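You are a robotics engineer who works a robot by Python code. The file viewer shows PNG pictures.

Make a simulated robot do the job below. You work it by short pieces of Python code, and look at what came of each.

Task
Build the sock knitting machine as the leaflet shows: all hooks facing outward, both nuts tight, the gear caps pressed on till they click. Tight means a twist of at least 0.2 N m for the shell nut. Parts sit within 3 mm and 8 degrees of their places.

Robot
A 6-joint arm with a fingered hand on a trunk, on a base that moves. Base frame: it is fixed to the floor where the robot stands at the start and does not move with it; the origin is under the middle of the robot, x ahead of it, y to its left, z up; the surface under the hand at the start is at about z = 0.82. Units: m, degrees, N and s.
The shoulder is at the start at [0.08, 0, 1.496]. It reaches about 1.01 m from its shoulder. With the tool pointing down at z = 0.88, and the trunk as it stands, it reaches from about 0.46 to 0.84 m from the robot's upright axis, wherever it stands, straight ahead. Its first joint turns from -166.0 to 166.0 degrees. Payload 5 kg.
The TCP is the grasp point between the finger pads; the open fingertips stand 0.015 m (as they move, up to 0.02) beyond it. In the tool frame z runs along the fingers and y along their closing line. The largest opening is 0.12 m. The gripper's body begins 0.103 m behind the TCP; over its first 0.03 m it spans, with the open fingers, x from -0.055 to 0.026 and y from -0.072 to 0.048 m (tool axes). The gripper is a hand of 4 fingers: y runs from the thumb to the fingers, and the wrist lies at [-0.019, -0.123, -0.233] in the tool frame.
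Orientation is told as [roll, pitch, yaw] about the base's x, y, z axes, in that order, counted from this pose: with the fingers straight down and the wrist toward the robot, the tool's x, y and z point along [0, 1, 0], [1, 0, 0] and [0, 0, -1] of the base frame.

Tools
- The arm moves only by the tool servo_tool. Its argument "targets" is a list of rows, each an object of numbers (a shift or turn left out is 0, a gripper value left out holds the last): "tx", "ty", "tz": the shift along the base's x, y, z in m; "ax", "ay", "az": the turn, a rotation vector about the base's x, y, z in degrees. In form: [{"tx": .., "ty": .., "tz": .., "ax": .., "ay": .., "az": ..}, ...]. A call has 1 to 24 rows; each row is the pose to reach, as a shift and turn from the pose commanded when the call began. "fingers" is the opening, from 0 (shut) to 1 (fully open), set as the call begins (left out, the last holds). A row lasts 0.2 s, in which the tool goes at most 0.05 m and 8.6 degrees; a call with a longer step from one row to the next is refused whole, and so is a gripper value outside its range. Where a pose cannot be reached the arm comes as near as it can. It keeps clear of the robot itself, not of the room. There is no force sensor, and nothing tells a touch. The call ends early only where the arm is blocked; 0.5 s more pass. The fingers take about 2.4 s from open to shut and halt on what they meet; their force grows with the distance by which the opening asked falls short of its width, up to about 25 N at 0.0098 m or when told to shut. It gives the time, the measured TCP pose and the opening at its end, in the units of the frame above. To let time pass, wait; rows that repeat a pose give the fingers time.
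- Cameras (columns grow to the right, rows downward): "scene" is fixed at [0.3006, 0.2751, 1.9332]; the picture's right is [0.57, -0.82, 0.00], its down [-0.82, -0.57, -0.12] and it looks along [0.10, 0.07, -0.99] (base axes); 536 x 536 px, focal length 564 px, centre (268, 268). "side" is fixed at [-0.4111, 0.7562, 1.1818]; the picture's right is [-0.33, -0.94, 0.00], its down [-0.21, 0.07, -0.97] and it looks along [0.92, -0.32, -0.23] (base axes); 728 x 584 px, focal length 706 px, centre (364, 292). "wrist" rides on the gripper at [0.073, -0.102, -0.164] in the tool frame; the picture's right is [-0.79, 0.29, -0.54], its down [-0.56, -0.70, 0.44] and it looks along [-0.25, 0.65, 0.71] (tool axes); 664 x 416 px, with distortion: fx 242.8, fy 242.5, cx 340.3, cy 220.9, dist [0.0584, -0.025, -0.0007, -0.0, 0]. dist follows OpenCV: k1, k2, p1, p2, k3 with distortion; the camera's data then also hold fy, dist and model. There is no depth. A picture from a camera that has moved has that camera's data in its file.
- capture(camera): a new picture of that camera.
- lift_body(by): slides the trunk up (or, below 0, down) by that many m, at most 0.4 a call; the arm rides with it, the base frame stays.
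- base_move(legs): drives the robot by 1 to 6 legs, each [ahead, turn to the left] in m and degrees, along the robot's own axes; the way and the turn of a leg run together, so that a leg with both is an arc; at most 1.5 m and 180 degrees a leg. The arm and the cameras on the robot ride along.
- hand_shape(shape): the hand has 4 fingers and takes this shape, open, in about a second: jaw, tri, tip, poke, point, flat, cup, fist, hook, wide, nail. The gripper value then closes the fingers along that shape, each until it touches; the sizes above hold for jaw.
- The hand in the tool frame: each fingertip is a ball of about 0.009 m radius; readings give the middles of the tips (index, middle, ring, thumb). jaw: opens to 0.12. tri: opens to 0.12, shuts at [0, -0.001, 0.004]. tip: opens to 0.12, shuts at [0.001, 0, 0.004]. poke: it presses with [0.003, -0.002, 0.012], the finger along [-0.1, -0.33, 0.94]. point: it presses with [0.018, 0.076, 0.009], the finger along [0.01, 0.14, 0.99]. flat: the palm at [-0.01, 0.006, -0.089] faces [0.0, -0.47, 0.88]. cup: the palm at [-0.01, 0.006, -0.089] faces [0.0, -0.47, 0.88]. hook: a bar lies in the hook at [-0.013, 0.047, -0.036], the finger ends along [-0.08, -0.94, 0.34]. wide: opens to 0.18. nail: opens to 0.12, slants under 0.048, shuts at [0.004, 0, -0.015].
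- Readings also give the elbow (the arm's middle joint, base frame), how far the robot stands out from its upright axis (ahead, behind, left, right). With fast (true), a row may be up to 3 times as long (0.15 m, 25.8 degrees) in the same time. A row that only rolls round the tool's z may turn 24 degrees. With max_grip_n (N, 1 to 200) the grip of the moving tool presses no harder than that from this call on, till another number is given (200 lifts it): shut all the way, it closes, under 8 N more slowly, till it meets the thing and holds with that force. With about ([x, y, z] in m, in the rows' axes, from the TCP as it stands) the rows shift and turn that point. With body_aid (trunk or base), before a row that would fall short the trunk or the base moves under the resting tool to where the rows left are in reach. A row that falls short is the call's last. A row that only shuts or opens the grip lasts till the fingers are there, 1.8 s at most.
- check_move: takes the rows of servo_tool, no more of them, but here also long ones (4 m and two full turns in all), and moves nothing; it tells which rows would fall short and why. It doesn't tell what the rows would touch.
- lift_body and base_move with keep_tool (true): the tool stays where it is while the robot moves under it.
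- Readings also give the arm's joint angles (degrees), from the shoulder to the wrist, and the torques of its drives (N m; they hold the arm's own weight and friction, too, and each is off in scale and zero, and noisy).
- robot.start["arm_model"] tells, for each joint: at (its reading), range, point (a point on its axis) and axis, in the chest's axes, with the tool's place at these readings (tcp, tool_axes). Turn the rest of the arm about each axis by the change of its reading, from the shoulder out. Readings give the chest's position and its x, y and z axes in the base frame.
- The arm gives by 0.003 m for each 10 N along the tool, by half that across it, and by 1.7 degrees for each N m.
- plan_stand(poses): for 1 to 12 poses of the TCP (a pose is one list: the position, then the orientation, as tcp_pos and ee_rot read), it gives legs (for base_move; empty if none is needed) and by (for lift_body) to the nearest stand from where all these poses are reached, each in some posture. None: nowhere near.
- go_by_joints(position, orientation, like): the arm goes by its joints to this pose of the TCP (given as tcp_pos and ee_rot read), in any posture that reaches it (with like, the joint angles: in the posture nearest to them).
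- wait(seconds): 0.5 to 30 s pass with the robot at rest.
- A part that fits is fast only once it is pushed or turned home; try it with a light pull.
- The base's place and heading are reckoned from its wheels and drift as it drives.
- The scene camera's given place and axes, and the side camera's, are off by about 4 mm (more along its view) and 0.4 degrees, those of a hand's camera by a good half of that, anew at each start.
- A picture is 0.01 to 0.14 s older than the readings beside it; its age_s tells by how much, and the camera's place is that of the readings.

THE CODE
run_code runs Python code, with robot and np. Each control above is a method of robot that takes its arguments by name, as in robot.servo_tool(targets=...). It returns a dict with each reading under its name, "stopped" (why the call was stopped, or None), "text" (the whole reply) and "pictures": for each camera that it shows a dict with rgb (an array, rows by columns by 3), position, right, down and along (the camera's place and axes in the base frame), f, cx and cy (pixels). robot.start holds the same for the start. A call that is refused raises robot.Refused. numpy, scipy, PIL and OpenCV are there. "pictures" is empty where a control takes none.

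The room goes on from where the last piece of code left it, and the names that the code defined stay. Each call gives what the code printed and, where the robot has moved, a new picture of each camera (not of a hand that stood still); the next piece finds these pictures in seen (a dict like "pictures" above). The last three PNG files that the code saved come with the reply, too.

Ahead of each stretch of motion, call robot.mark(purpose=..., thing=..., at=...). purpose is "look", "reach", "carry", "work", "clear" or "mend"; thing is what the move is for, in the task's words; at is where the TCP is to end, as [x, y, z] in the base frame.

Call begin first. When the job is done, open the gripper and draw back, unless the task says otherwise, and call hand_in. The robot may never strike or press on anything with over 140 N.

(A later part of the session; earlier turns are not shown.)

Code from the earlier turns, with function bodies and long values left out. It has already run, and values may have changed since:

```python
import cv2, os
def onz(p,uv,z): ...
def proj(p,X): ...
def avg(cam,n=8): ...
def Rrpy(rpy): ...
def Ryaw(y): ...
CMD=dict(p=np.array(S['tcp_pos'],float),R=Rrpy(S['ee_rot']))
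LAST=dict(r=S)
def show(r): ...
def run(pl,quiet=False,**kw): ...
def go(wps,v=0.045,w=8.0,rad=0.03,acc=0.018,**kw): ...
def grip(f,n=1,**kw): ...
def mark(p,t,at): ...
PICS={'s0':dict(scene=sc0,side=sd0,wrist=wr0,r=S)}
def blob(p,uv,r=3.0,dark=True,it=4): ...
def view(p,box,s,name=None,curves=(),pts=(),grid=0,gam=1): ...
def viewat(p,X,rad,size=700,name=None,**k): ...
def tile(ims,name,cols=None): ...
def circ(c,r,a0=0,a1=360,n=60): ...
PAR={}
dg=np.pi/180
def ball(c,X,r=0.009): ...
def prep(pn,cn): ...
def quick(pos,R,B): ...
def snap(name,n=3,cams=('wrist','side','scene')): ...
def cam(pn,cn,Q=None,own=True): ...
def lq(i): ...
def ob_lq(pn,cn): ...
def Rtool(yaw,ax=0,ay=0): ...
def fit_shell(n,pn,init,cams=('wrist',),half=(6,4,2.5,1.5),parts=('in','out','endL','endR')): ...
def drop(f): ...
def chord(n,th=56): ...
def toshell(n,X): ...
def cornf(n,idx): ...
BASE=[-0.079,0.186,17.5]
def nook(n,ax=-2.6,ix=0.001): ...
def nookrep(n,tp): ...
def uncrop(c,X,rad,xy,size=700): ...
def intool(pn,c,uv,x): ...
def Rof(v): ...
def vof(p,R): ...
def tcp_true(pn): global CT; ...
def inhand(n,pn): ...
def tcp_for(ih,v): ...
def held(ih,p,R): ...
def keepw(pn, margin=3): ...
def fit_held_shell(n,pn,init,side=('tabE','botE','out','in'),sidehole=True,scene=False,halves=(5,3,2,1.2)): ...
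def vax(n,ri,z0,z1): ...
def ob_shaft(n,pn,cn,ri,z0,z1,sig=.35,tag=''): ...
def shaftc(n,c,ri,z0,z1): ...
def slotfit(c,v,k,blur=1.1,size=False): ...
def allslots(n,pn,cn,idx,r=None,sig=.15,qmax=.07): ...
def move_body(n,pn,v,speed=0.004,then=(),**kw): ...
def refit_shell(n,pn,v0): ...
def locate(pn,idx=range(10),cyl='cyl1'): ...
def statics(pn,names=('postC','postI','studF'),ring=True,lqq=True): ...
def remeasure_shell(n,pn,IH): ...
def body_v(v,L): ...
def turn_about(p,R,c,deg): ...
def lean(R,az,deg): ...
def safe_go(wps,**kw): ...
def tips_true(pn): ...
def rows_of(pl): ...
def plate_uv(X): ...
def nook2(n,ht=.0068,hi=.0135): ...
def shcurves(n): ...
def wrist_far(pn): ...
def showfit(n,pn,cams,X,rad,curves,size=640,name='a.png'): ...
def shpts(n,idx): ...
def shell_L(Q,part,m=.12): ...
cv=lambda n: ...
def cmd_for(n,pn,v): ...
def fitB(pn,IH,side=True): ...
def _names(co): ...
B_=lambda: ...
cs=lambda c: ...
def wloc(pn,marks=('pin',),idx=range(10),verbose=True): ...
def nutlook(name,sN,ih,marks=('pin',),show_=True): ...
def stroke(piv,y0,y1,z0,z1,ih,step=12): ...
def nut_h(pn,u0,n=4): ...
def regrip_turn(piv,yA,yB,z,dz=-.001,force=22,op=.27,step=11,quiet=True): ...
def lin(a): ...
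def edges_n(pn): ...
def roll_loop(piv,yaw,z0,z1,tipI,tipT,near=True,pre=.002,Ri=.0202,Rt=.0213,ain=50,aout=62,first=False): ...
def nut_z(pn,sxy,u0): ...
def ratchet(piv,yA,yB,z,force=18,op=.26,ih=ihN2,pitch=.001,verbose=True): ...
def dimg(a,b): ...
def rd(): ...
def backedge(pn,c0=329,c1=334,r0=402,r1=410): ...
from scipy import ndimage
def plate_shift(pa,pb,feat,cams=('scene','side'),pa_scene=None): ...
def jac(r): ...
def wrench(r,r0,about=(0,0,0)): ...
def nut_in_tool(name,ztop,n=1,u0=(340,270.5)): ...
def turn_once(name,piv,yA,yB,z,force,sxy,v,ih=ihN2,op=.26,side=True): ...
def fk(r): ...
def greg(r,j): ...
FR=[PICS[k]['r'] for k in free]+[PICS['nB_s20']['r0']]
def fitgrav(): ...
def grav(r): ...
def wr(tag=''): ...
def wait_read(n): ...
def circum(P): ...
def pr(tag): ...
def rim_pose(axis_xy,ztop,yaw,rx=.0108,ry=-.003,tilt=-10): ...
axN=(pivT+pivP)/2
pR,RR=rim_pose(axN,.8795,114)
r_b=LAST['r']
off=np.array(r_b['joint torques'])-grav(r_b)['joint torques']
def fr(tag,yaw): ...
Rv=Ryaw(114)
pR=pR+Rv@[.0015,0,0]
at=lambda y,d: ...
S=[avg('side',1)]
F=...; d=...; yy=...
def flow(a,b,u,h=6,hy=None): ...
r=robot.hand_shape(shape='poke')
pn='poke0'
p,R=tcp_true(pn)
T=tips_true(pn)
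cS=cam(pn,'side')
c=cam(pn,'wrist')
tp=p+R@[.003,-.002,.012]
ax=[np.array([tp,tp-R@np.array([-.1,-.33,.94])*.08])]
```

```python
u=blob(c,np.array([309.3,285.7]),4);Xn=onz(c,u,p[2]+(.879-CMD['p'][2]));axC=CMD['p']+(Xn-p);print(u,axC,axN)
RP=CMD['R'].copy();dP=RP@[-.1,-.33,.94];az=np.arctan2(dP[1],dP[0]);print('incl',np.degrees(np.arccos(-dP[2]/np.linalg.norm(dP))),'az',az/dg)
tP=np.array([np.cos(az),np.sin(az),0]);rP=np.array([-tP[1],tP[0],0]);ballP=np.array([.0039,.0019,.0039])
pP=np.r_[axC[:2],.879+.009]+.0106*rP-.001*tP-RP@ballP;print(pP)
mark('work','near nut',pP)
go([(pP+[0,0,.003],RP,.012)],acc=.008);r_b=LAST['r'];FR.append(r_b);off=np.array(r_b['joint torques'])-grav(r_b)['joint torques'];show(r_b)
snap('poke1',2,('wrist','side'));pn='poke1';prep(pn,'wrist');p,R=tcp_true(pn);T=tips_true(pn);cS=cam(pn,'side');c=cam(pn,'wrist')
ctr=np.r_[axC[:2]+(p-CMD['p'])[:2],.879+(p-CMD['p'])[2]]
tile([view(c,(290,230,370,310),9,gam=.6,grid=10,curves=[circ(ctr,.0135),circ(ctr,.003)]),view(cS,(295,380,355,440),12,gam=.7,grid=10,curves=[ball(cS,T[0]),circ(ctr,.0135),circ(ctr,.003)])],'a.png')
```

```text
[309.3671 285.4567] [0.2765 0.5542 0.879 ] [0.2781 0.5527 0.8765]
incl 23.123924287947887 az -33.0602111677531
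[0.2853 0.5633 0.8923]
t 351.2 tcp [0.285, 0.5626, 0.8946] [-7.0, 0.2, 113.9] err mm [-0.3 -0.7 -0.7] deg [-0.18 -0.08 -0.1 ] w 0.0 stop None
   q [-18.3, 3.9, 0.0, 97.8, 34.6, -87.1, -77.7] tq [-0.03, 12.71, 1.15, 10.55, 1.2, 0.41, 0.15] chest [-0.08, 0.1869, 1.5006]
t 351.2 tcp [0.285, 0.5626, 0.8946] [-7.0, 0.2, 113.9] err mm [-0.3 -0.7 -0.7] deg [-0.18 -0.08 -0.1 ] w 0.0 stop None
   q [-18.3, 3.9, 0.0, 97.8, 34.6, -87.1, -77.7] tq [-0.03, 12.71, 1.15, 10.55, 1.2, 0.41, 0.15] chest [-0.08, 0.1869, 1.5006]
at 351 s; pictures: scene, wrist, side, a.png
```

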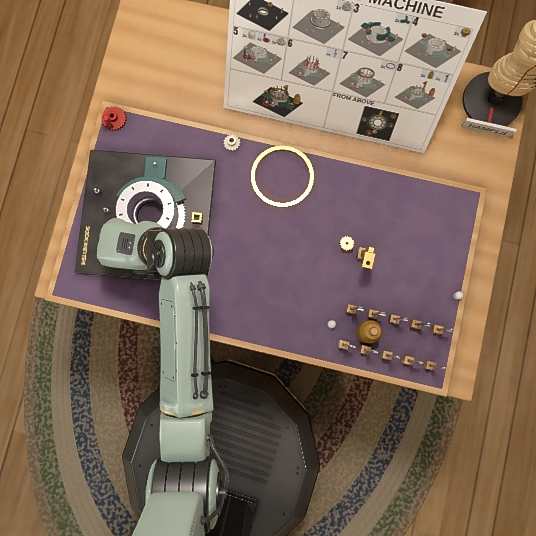

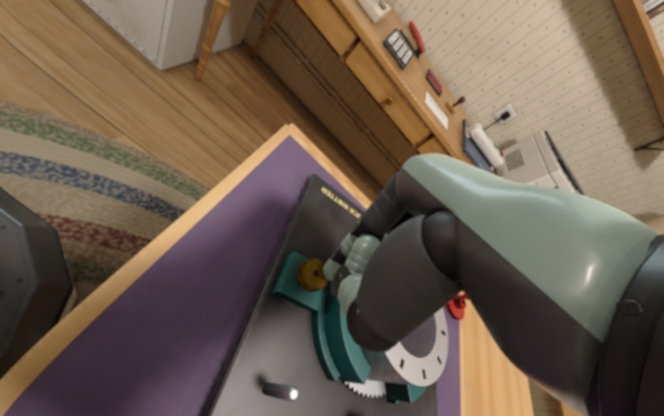

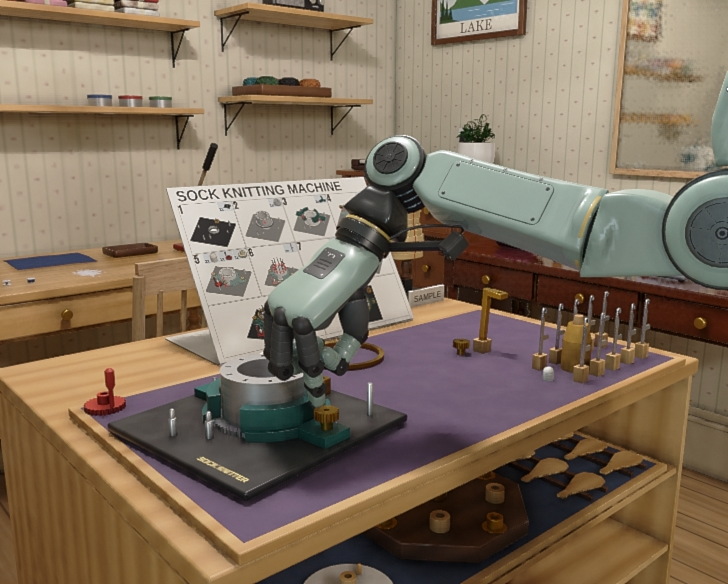

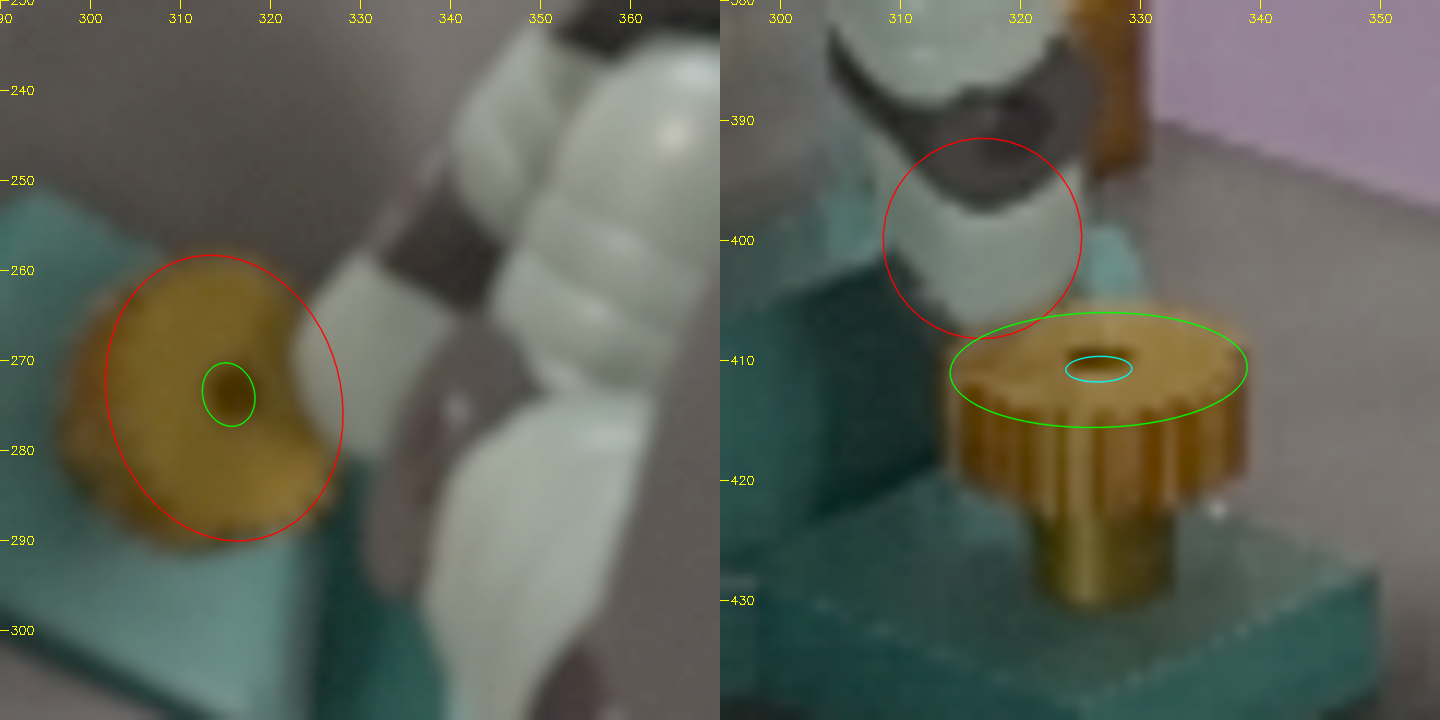

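```python
def fp(tag):
    rr=LAST['r'];w,sd=wrench(rr,{'joint torques':np.array(grav(rr)['joint torques'])+off*.5});M=np.array([tP,rP,[0,0,-1]]);F=M@w[:3]
    b=np.array(rr['tcp_pos'])+Rrpy(rr['ee_rot'])@rr['fingertips'][0]-b0
    print(tag,'t %.1f'%rr['time_s'],'F t,r,n',np.round(F,1),'tip',np.round(np.array(rr['fingertips'])[0]*1e3,1),'ball moved',np.round(M@b*1e3,1),'err',np.round(M@(np.array(rr['tcp_pos'])-CMD['p'])*1e3,1),rr['ee_rot']);return F,M@b
b0=np.array(r_b['tcp_pos'])+Rrpy(r_b['ee_rot'])@r_b['fingertips'][0]-[0,0,.003]
atP=lambda s,d:(pP+s*tP-[0,0,d],RP)
run([atP(0,0),atP(.001,.004),atP(.002,.008),atP(.0035,.012)],quiet=True);F,b=fp('12');S=[avg('side',1)];s_,d_=.0035,.012
while F[0]<25 and d_<.031 and b[0]<.005 and abs(b[1])<.003 and abs(F[1])<12:
    ds=np.clip(.0018+(.42*F[2]-F[0])*.0003,.0005,.004);run([atP(s_+ds/2,d_+.0025),atP(s_+ds,d_+.005)],quiet=True);s_+=ds;d_+=.005;F,b=fp('%.0f/%.1f'%(d_*1e3,s_*1e3));S.append(avg('side',1))
go([(pP+[0,0,.008],RP,.01)],acc=.008);fp('free')
PICS['nB_t7']={'r':LAST['r'],'side':avg('side',3)};S.append(PICS['nB_t7']['side'])
for k in('nB_t6','nB_t7'):
    a=PICS[k]['side']['rgb'].astype(float);v=a[416:421,320:338].mean((0,2));print(k,np.round(v).astype(int))
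tile([view(s_,(295,380,350,438),10,gam=.7,grid=10) for s_ in S],'a.png',3)
```

```text
12 t 352.3 F t,r,n [ 6.7  2.  29.9] tip [ 4.4 -0.8  3.7] ball moved [ 2.1 -0.2 -1.2] err [ -3.3   0.9 -12.4] [-7.2, -0.6, 113.8]
17/7.1 t 353.2 F t,r,n [12.4  6.2 40.7] tip [3.6 0.4 4.4] ball moved [ 1.8 -0.3 -1. ] err [ -6.6  -0.6 -17.7] [-6.9, -1.0, 114.1]
22/10.3 t 354.1 F t,r,n [18.8  7.9 54.5] tip [3.1 2.7 4. ] ball moved [ 2.5  1.1 -1.9] err [ -7.4  -0.8 -23.1] [-6.8, -1.5, 114.2]
27/13.3 t 355.0 F t,r,n [22.3 10.3 61.3] tip [3.5 1.5 4.1] ball moved [ 2.6  0.  -1.5] err [-11.1  -0.9 -27.9] [-6.8, -1.9, 114.4]
STOPPED time_s: 355.9
tcp_pos: [0.2972, 0.5627, 0.8881]
ee_rot: [-5.8, -2.3, 114.2]
grip_width: 0.0
shape: poke
fingertips: [[0.004, 0.0009, 0.0042], [-0.0123, -0.0041, -0.0545], [-0.0334, -0.0088, -0.0651], [0.0073, -0.0043, -0.05]]
joint angles: [-16.1, 4.9, 0.0, 95.0, 37.7, -87.1, -80.3]
joint torques: [-1.18, 11.66, 0.57, 10.35, 1.42, 0.25, 0.26]
elbow: [0.0572, 0.2518, 1.099]
joints allow a turn about the tool's z of: [180.0, -60.0]
trunk travel left (down, up): [-0.781, 0.059]
robot x, y, heading: [-0.0803, 0.1813, 17.2]
stands out: [0.532, 0.296, 0.338, 0.338]
chest position: [-0.0738, 0.1897, 1.5003]
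chest axes: [[0.9547, 0.2974, -0.0035], [-0.2974, 0.9547, -0.0006], [0.0032, 0.0016, 1.0]]
stopped in row 2: the arm was blocked; the commanded pose is now the measured one
Traceback (most recent call last):
  File "code123", line 9, in <module>
    ds=np.clip(.0018+(.42*F[2]-F[0])*.0003,.0005,.004);run([atP(s_+ds/2,d_+.0025),atP(s_+ds,d_+.005)],quiet=True);s_+=ds;d_+=.005;F,b=fp('%.0f/%.1f'%(d_*1e3,s_*1e3));S.append(avg('side',1))
                                                       ~~~^^^^^^^^^^^^^^^^^^^^^^^^^^^^^^^^^^^^^^^^^^^^^^^^^^^^^^^
  File "code7", line 51, in run
    print('STOPPED',r['text']); CMD['p']=np.array(r['tcp_pos']);CMD['R']=Rrpy(r['ee_rot']); raise RuntimeError('stopped')
                                                                                            ^^^^^^^^^^^^^^^^^^^^^^^^^^^^^
RuntimeError: stopped
at 356 s; pictures: scene, wrist, side
```

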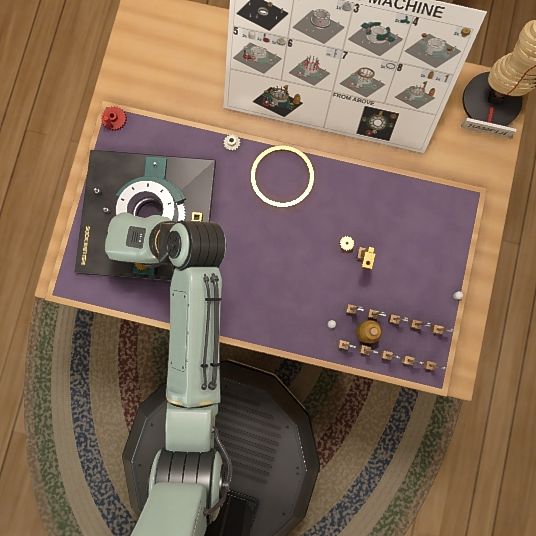

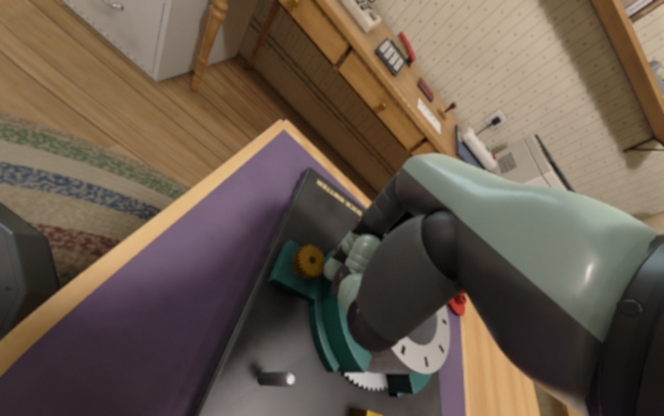

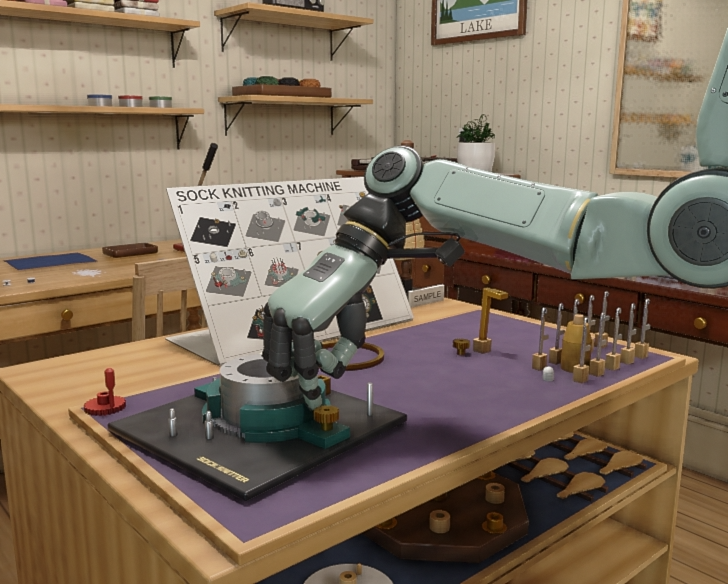

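```python
S.append(seen['side'])
mark('clear','near nut',CMD['p']+[0,0,.03])
go([(CMD['p']+[-.003,-.002,.035],RP,.015)],acc=.01);FR.append(LAST['r'])
snap('nB_t7',2);PICS['nB_t7']['side']=avg('side',3);S.append(PICS['nB_t7']['side'])
for k in('nB_t6','nB_t7'):
    a=PICS[k]['side']['rgb'].astype(float);v=a[416:421,320:338].mean((0,2));print(k,np.round(v).astype(int))
for a_,b_ in(('nB_t6','nB_t7'),):
    print(a_,b_,[(nm,np.round(flow(PICS[a_]['side'],PICS[b_]['side'],u,h)[0],2).tolist()) for nm,u,h in(('postC',(172,412),6),('postI',(209,415),6),('text',(220,470),10),('pin',(370,386),5),('hole',(326.7,410),3),('boss',(327,428),5),('shell',(242,410),5),('cylL',(222,372),6),('corner',(405,418),6))])
tile([view(s_,(295,380,350,438),10,gam=.7,grid=10) for s_ in S],'a.png',3)
```

```text
t 357.3 tcp [0.2897, 0.5625, 0.9233] [-7.7, 0.0, 114.5] err mm [-4.5  1.8  0.2] deg [ 0.29 -0.64  0.5 ] w 0.0 stop None
   q [-17.7, 4.4, 0.0, 102.2, 35.0, -90.9, -76.3] tq [-0.23, 13.62, 1.14, 9.95, 1.34, 0.48, 0.19] chest [-0.0793, 0.1865, 1.5009]
nB_t6 [30 43 55 39 66 59 35 48 49 48 34 32 47 33 34 43 49 42]
nB_t7 [27 44 48 38 64 58 38 46 52 51 33 38 49 37 44 48 48 44]
nB_t6 nB_t7 [('postC', [0.07, -0.02]), ('postI', [0.09, -0.07]), ('text', [0.02, -0.05]), ('pin', [-0.03, -0.13]), ('hole', [-0.05, -0.03]), ('boss', [0.07, -0.13]), ('shell', [0.12, -0.04]), ('cylL', [0.06, 0.02]), ('corner', [-0.06, -0.04])]
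at 357 s; pictures: scene, wrist, side, a.png
```

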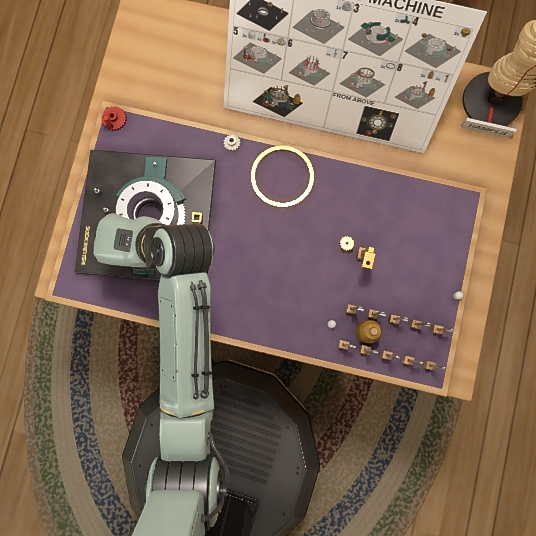

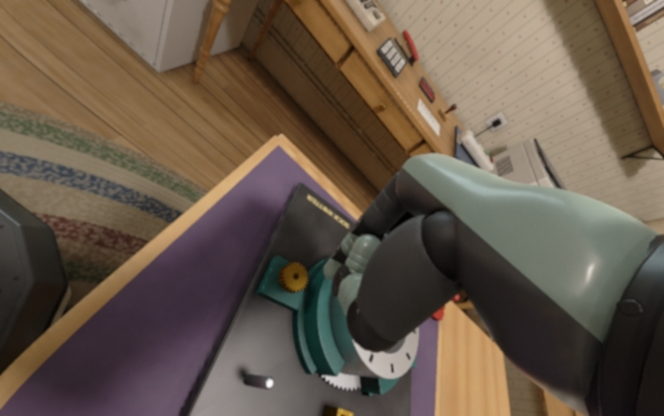

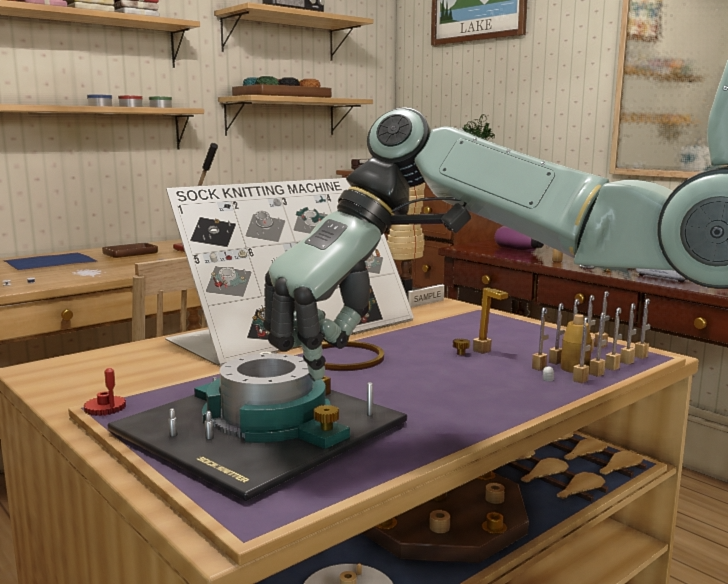

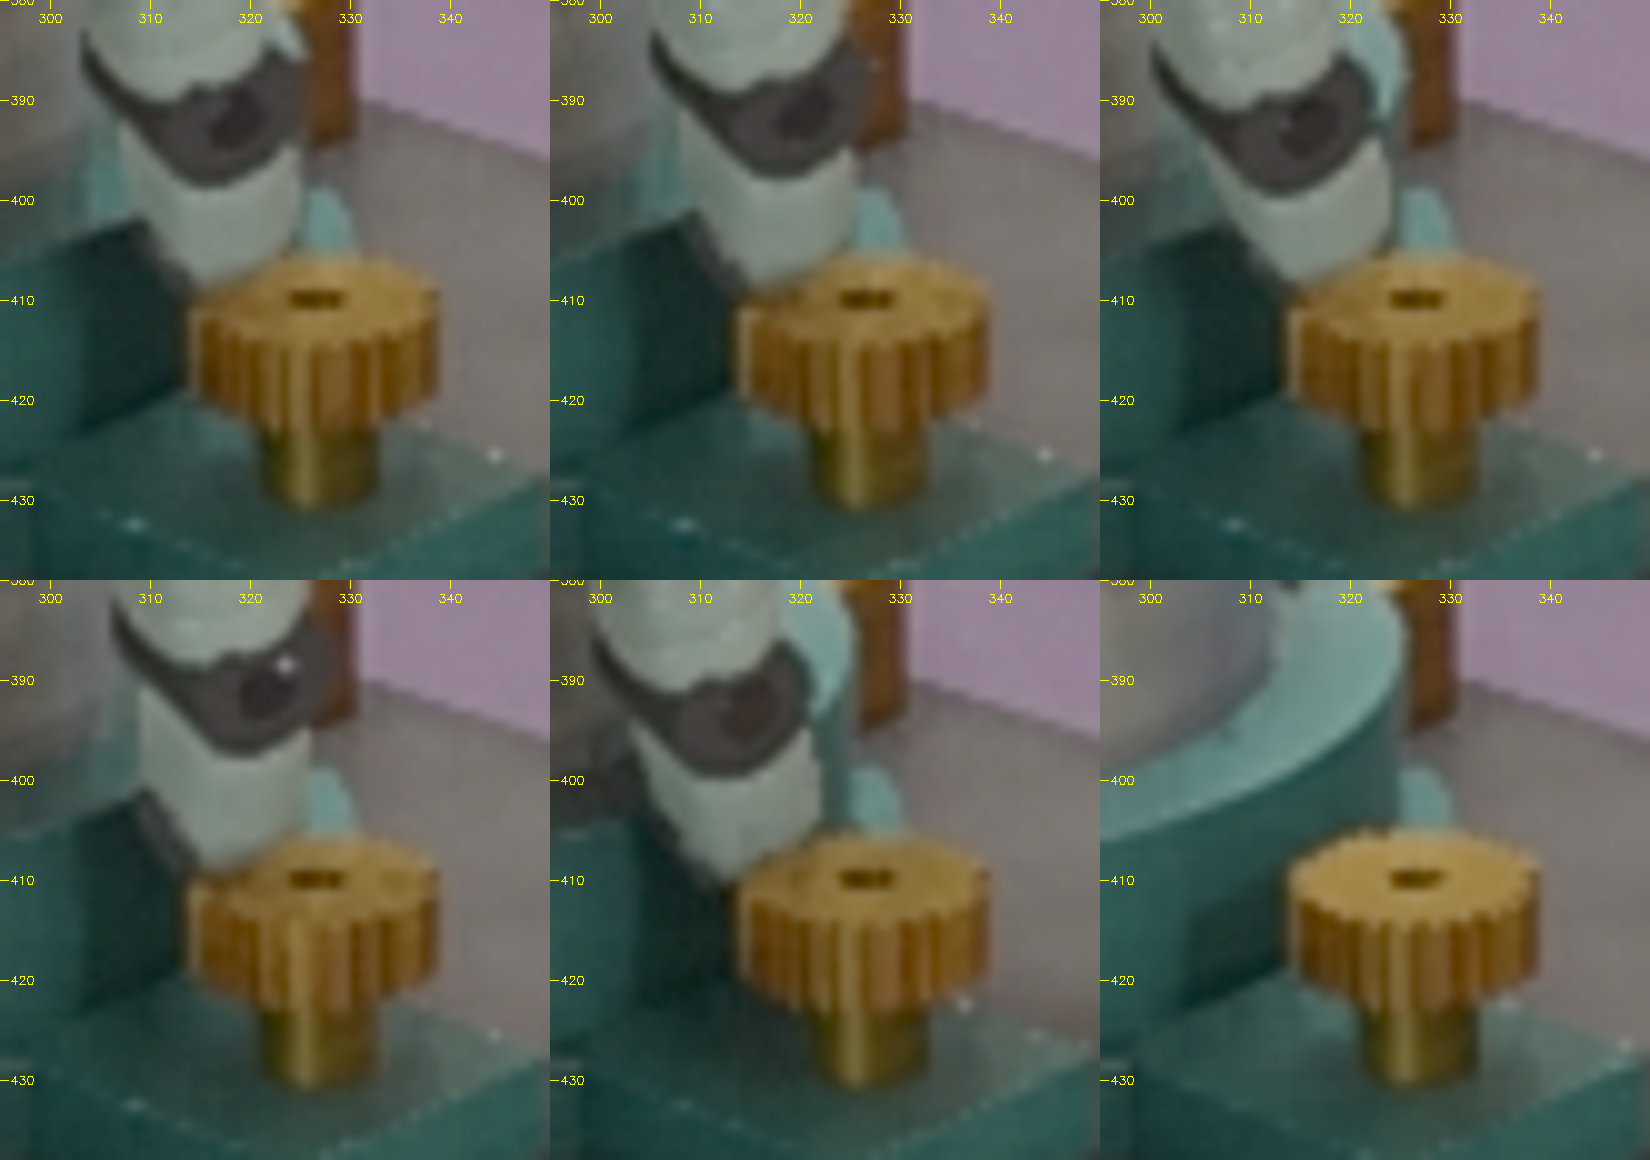

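```python
CMD['p']=np.array(LAST['r']['tcp_pos']);CMD['R']=Rrpy(LAST['r']['ee_rot'])
nA=PAR['nutA'][:3].copy();print(PAR['masthole'])
X=np.array([.525,.23,.88])
tile([viewat(cam('nB_t7','scene'),X,.08,900,gam=.7,grid=5),viewat(cam('nB_t7','side'),X,.08,900,gam=.7,grid=10)],'a.png')
for k,d in PICS.items():
    if 'wrist' in d and 'cmd' in d:
        c=d['wrist'];v=X-c['position'];z=v@c['along']
        if z>0:
            u=proj(c,X)
            if 30<u[0]<634 and 30<u[1]<386 and not(u[0]>340 and u[1]>170): print(k,np.round(u),round(np.linalg.norm(v),2),end='; ')
```

```text
[0.5138 0.2094 0.935 ]
cyl_hover [169. 347.] 0.27; cyl_pre [175. 335.] 0.16; cyl_grip [175. 335.] 0.16; cyl_lift [173. 342.] 0.19; shA_in [453. 167.] 0.54; shA_down [463. 164.] 0.53; nB_s5 [244.  45.] 0.47;
at 357 s; pictures: a.png
```

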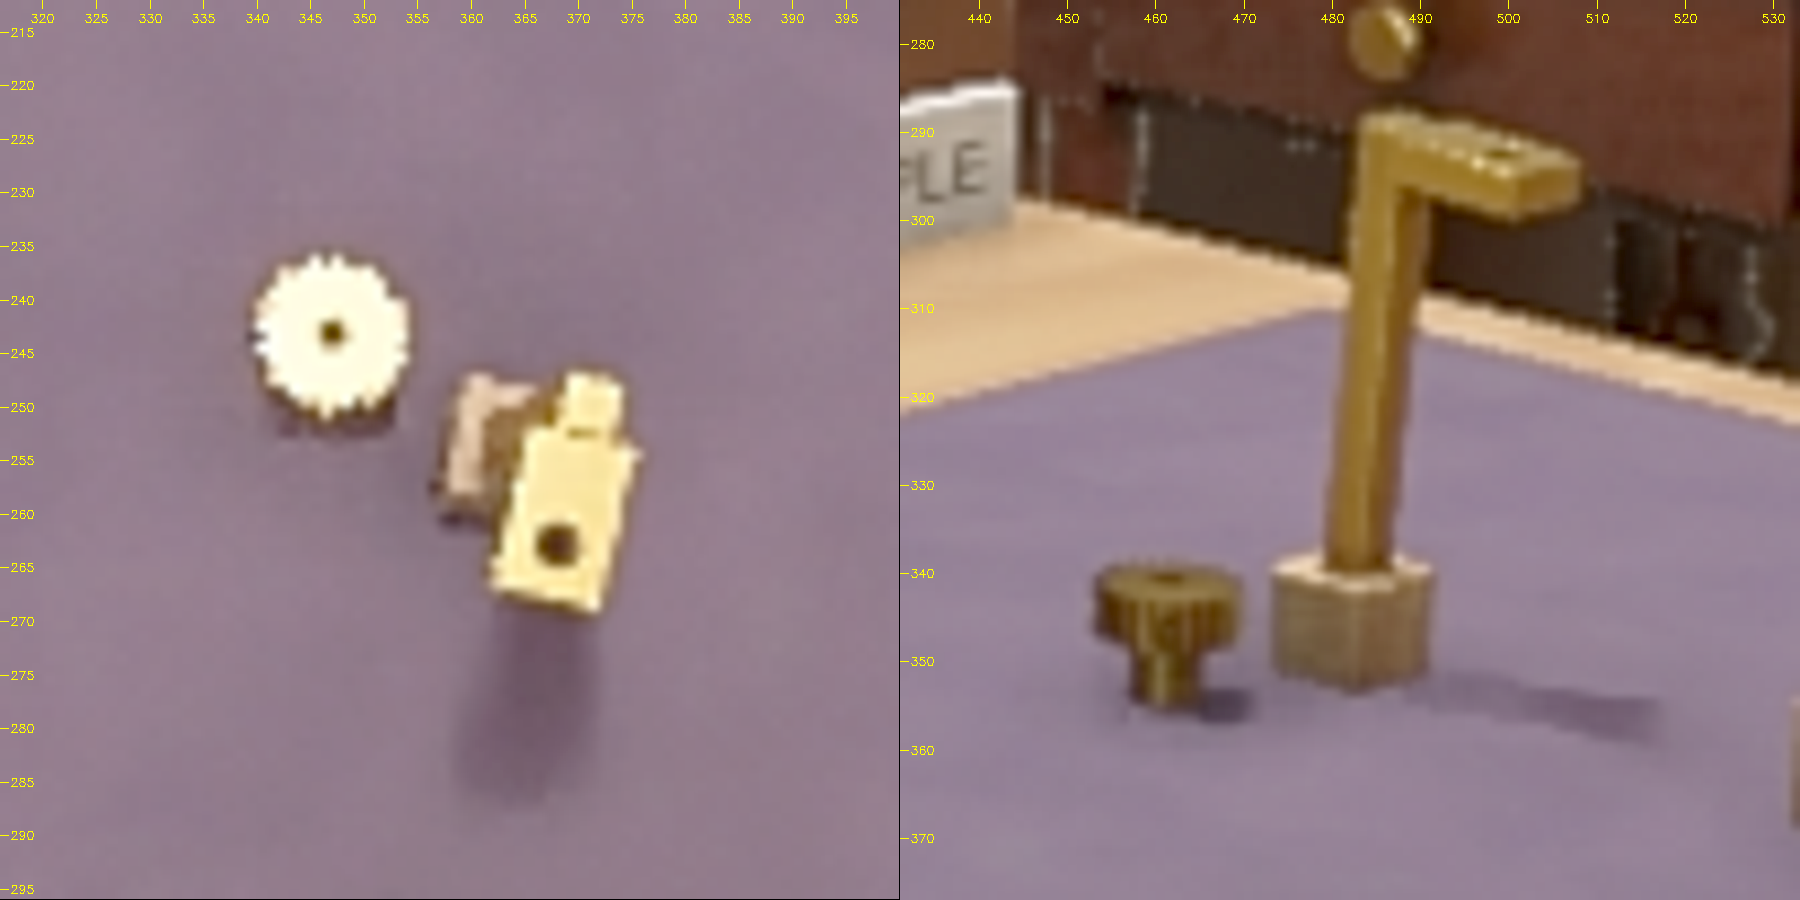

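```python
cs=cam('nB_t7','scene')
MP={k:onz(cs,np.array(u,float),z) for k,(u,z) in dict(post=((371.3,249.7),.935),a0=((365.3,251.8),.935),a1=((375.2,254),.935),a2=((372,268.8),.935),a3=((362,266.5),.935),hole=((368,263),.935),h0=((360,247),.8525),h1=((357.8,258),.8525),nut=((347,243.1),.854)).items()}
for k,v in MP.items(): print(k,np.round(v,4),np.round((v-nA)[:2]*1e3,1))
for yw in(120,130,140,150,160):
    print(yw,[quick(nA+[0,0,dz],Ryaw(yw),list(BASE)+[ch]) for ch in(1.39,1.42) for dz in(0,.1)],np.round([((MP[k]-nA)@Ryaw(yw))[:2]*1e3 for k in('post','a0','a3')]).tolist())
sF=PAR['studF']
for ch in(1.37,1.39,1.41):
    print(ch,[(yw,)+quick(np.r_[sF[:2],.88],Ryaw(yw),list(BASE)+[ch])[:2] for yw in(-60,-50,135,140,145)])
tile([viewat(cam(k,'wrist'),X,.08,800,gam=.7,grid=10,curves=[np.array([MP[j] for j in('a0','a1','a2','a3','a0')]),circ(nA,.0135)]) for k in('cyl_pre','cyl_hover')],'a.png')
```

```text
post [0.534  0.2169 0.935 ] [ -2.7 -40.8]
a0 [0.5247 0.2235 0.935 ] [-12.  -34.1]
a1 [0.5316 0.2068 0.935 ] [ -5.1 -50.8]
a2 [0.5062 0.1967 0.935 ] [-30.5 -60.9]
a3 [0.4994 0.2135 0.935 ] [-37.3 -44.1]
hole [0.5107 0.2083 0.935 ] [-26.  -49.3]
h0 [0.5452 0.2331 0.8525] [  8.5 -24.6]
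h1 [0.5249 0.2245 0.8525] [-11.8 -33.1]
nut [0.5368 0.2579 0.854 ] [0.1 0.3]
120 [(np.float64(0.69), 110, np.float64(1.09), -119), (np.float64(0.652), 122, np.float64(1.1), -110), (np.float64(0.703), 105, np.float64(1.12), -122), (np.float64(0.662), 119, np.float64(1.13), -113)] [[23.0, -34.0], [27.0, -24.0], [54.0, -20.0]]
130 [(np.float64(0.703), 112, np.float64(1.1), -128), (np.float64(0.666), 125, np.float64(1.11), -119), (np.float64(0.716), 107, np.float64(1.14), -131), (np.float64(0.676), 121, np.float64(1.14), -122)] [[28.0, -30.0], [31.0, -18.0], [57.0, -10.0]]
140 [(np.float64(0.714), 113, np.float64(1.12), -137), (np.float64(0.677), 128, np.float64(1.12), -129), (np.float64(0.727), 108, np.float64(1.15), -140), (np.float64(0.687), 124, np.float64(1.15), -132)] [[33.0, -24.0], [34.0, -13.0], [58.0, 0.0]]
150 [(np.float64(0.722), 114, np.float64(1.13), -147), (np.float64(0.686), 130, np.float64(1.13), -140), (np.float64(0.735), 108, np.float64(1.17), -149), (np.float64(0.696), 126, np.float64(1.16), -142)] [[37.0, -18.0], [36.0, -7.0], [57.0, 10.0]]
160 [(np.float64(0.728), 115, np.float64(1.14), -156), (np.float64(0.692), 132, np.float64(1.14), -150), (np.float64(0.741), 108, np.float64(1.18), -158), (np.float64(0.702), 127, np.float64(1.17), -152)] [[39.0, -11.0], [36.0, -0.0], [54.0, 20.0]]
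1.37 [(-60, np.float64(0.703), 106), (-50, np.float64(0.683), 103), (135, np.float64(0.711), 96), (140, np.float64(0.72), 97), (145, np.float64(0.729), 98)]
1.39 [(-60, np.float64(0.71), 103), (-50, np.float64(0.691), 101), (135, np.float64(0.718), 93), (140, np.float64(0.727), 94), (145, np.float64(0.736), 94)]
1.41 [(-60, np.float64(0.718), 100), (-50, np.float64(0.699), 98), (135, np.float64(0.726), 90), (140, np.float64(0.735), 91), (145, np.float64(0.744), 90)]
at 357 s; pictures: a.png
```

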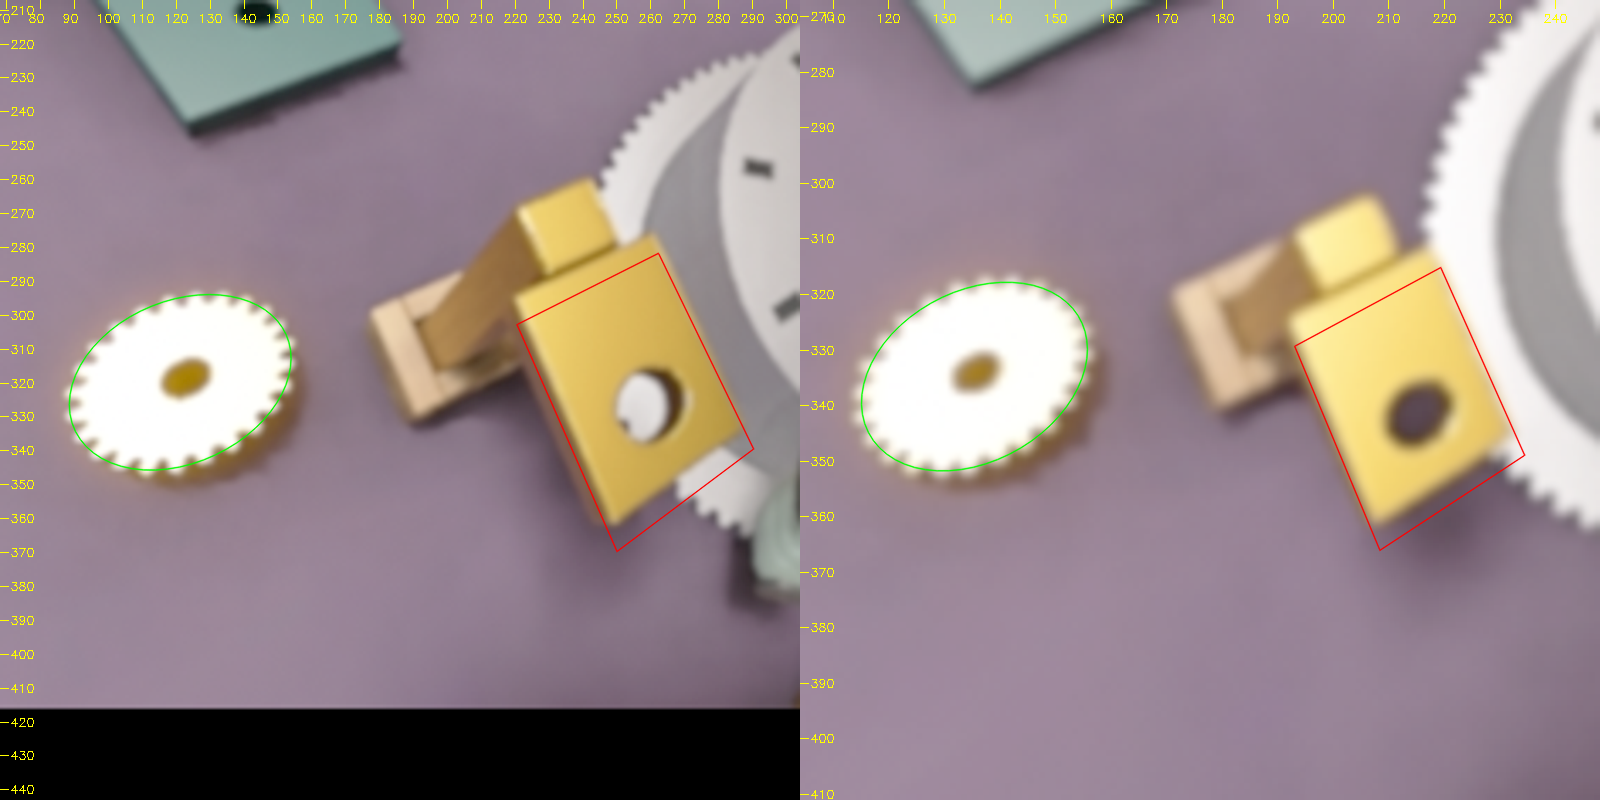

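```python
RA=Rtool(22,0,-20);bc=np.array([.0008,0,.0038])
gA=nA+[0,0,-.0045]-RA@bc
print(gA,quick(gA,RA,list(BASE)+[1.39]),quick(gA+[0,0,.13],RA,list(BASE)+[1.5]),[(yw,)+quick(np.r_[sF[:2],.893],Rtool(yw,0,-20),list(BASE)+[1.39])[:2] for yw in(-50,-20,20,60,100,120,135,150)])
mark('reach','far nut',gA)
r=robot.hand_shape(shape='tip');LAST['r']=r
hv=gA+[0,0,.135]+np.array([np.cos(112*dg),np.sin(112*dg),0])*.006
r=safe_go([([.33,.51,.965],Rtool(98,0,-9)),(hv,RA)],fingers=.33,rad=.05);FR.append(r)
r=robot.lift_body(by=-.108);LAST['r']=r;CMD['p']=CMD['p']+[0,0,-.108];show(r);FR.append(r)
snap('nA_hov',2);pn='nA_hov';prep(pn,'wrist');print(np.round(r['fingertips'],4))
p,R=tcp_true(pn);T=tips_true(pn)
cs_=lambda c:[circ(nA,.0135),ball(c,T[0],.009),ball(c,T[3],.009),circ(nA,.003)]
tile([viewat(cam(pn,'wrist'),nA+[0,0,.012],.05,900,gam=.6,grid=10,curves=cs_(cam(pn,'wrist'))),viewat(cam(pn,'side'),nA+[0,0,.04],.08,900,gam=.6,curves=cs_(cam(pn,'side')))],'a.png')
```

```text
[0.5365 0.2581 0.8534] (np.float64(0.512), 65, np.float64(0.99), -20) (np.float64(0.5), 68, np.float64(1.1), -20) [(-50, np.float64(0.761), None), (-20, np.float64(0.702), 97), (20, np.float64(0.617), 81), (60, np.float64(0.566), 67), (100, np.float64(0.582), 73), (120, np.float64(0.613), 82), (135, np.float64(0.643), 89), (150, np.float64(0.676), 96)]
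t 361.7 tcp [0.5349, 0.261, 0.9912] [-19.9, 0.1, 21.7] err mm [ 0.7 -2.7  2.8] deg [ 0.06  0.13 -0.3 ] w 0.0375 stop None
   q [8.7, 6.3, 0.0, 109.8, -7.7, -75.6, -20.6] tq [-0.15, 14.62, 0.99, 11.01, -0.06, 1.32, 0.18] chest [-0.0792, 0.1866, 1.5009]
t 363.5 tcp [0.5345, 0.2598, 0.8826] [-20.0, 0.0, 21.8] err mm [ 0.3 -3.9  2.2] deg [-0.  -0.  -0.2] w 0.0375 stop None
   q [8.7, 6.3, 0.0, 109.8, -7.7, -75.4, -20.7] tq [-0.6, 14.37, 0.89, 10.63, -0.17, 1.39, 0.25] chest [-0.0792, 0.1865, 1.3929]
[[ 0.0004  0.0281  0.0047]
 [-0.012  -0.004  -0.0559]
 [-0.0329 -0.0085 -0.0655]
 [-0.0003 -0.0292  0.0024]]
at 364 s; pictures: scene, wrist, side, a.png
```

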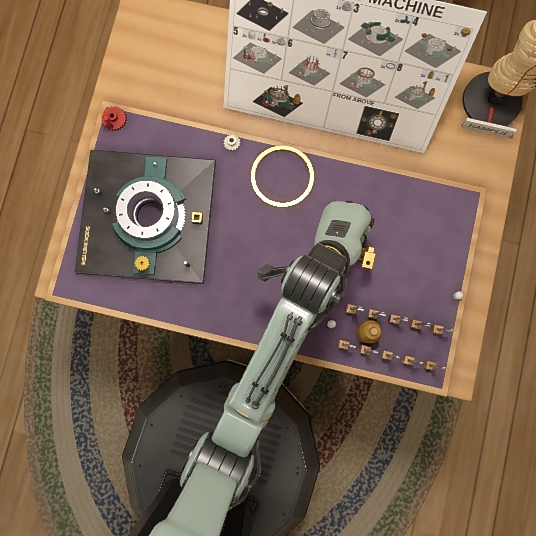

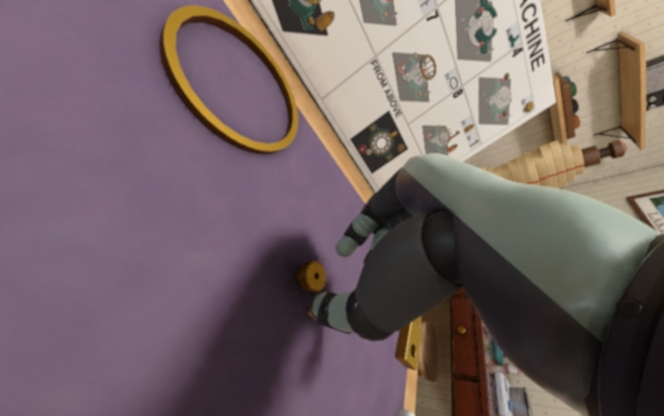

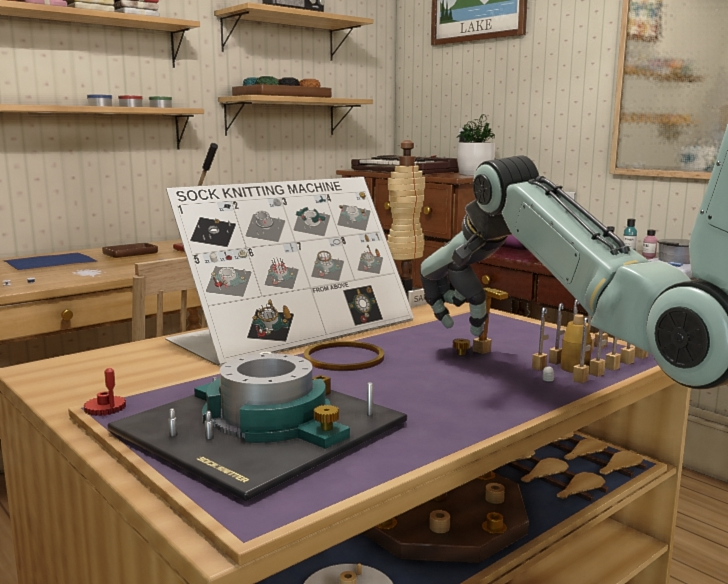

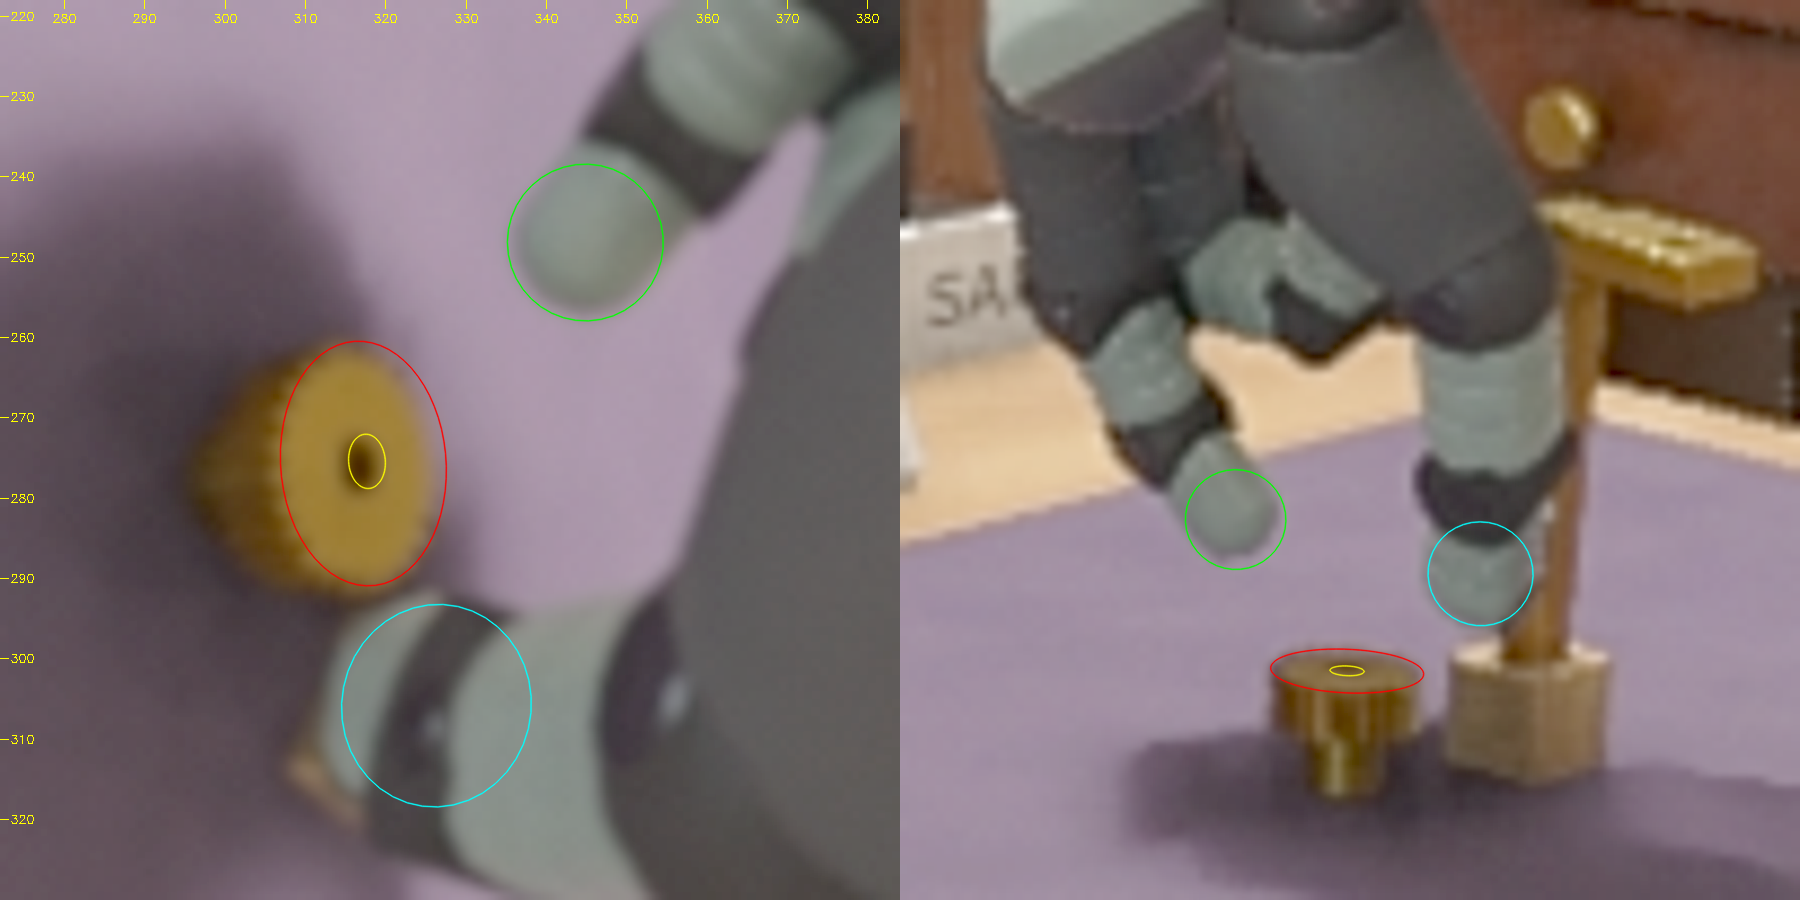

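```python
c=cam(pn,'wrist');u=blob(c,np.array([316.9,275.8]),4);ptrue=p+[0,0,.0012];top=onz(c,u,nA[2]-.0012)+[0,0,.0012];print(u,(top-nA)*1e3)
bc=np.array([.00075,.0013,.0036]);dv=top+[0,0,-.0045]-(ptrue+R@bc);print(dv*1e3)
CMD['p']=CMD['p']+[.0003,-.003,.002]
go([(CMD['p']+dv*[1,1,.35],None,.012),(CMD['p']+dv,None,.008)],acc=.008,rad=.004,fingers=.29)
snap('nA_pre',2,('wrist','side'))
grip(0.05,max_grip_n=12);print(np.round(LAST['r']['fingertips'],4))
snap('nA_grip',2,('wrist','side'))
ims=[]
for pn in('nA_pre','nA_grip'):
    prep(pn,'wrist');ims+=[viewat(cam(pn,c_),nA+[0,0,0],.04,700,gam=.6,grid=10,curves=[circ(nA,.0135),circ(nA,.003)]) for c_ in('wrist','side')]
tile(ims,'a.png',2)
```

```text
[316.6914 276.0845] [-0.3537 -0.3642  0.    ]
[  0.2823  -1.856  -29.0531]
t 364.7 tcp [0.5335, 0.2576, 0.852] [-20.0, 0.1, 21.8] err mm [-1.3 -1.2 -1.4] deg [-0.04  0.09 -0.2 ] w 0.0341 stop None
   q [9.0, 5.0, 0.0, 106.4, -7.7, -70.7, -20.3] tq [-0.83, 14.09, 0.94, 11.16, -0.18, 1.31, 0.2] chest [-0.0792, 0.1865, 1.3929]
t 366.0 tcp [0.5337, 0.2576, 0.8517] [-20.0, 0.0, 21.8] err mm [-1.1 -1.2 -1.7] deg [-0.  -0.  -0.2] w 0.0192 stop None
   q [9.0, 5.0, 0.0, 106.3, -7.7, -70.6, -20.3] tq [-0.46, 14.96, 0.87, 10.83, -0.08, 1.28, 0.25] chest [-0.0792, 0.1865, 1.3929]
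[[ 0.0011  0.0175  0.0048]
 [-0.0112 -0.0046 -0.0632]
 [-0.0334 -0.0081 -0.0722]
 [-0.0003 -0.0216  0.0026]]
at 366 s; pictures: scene, wrist, side, a.png
```

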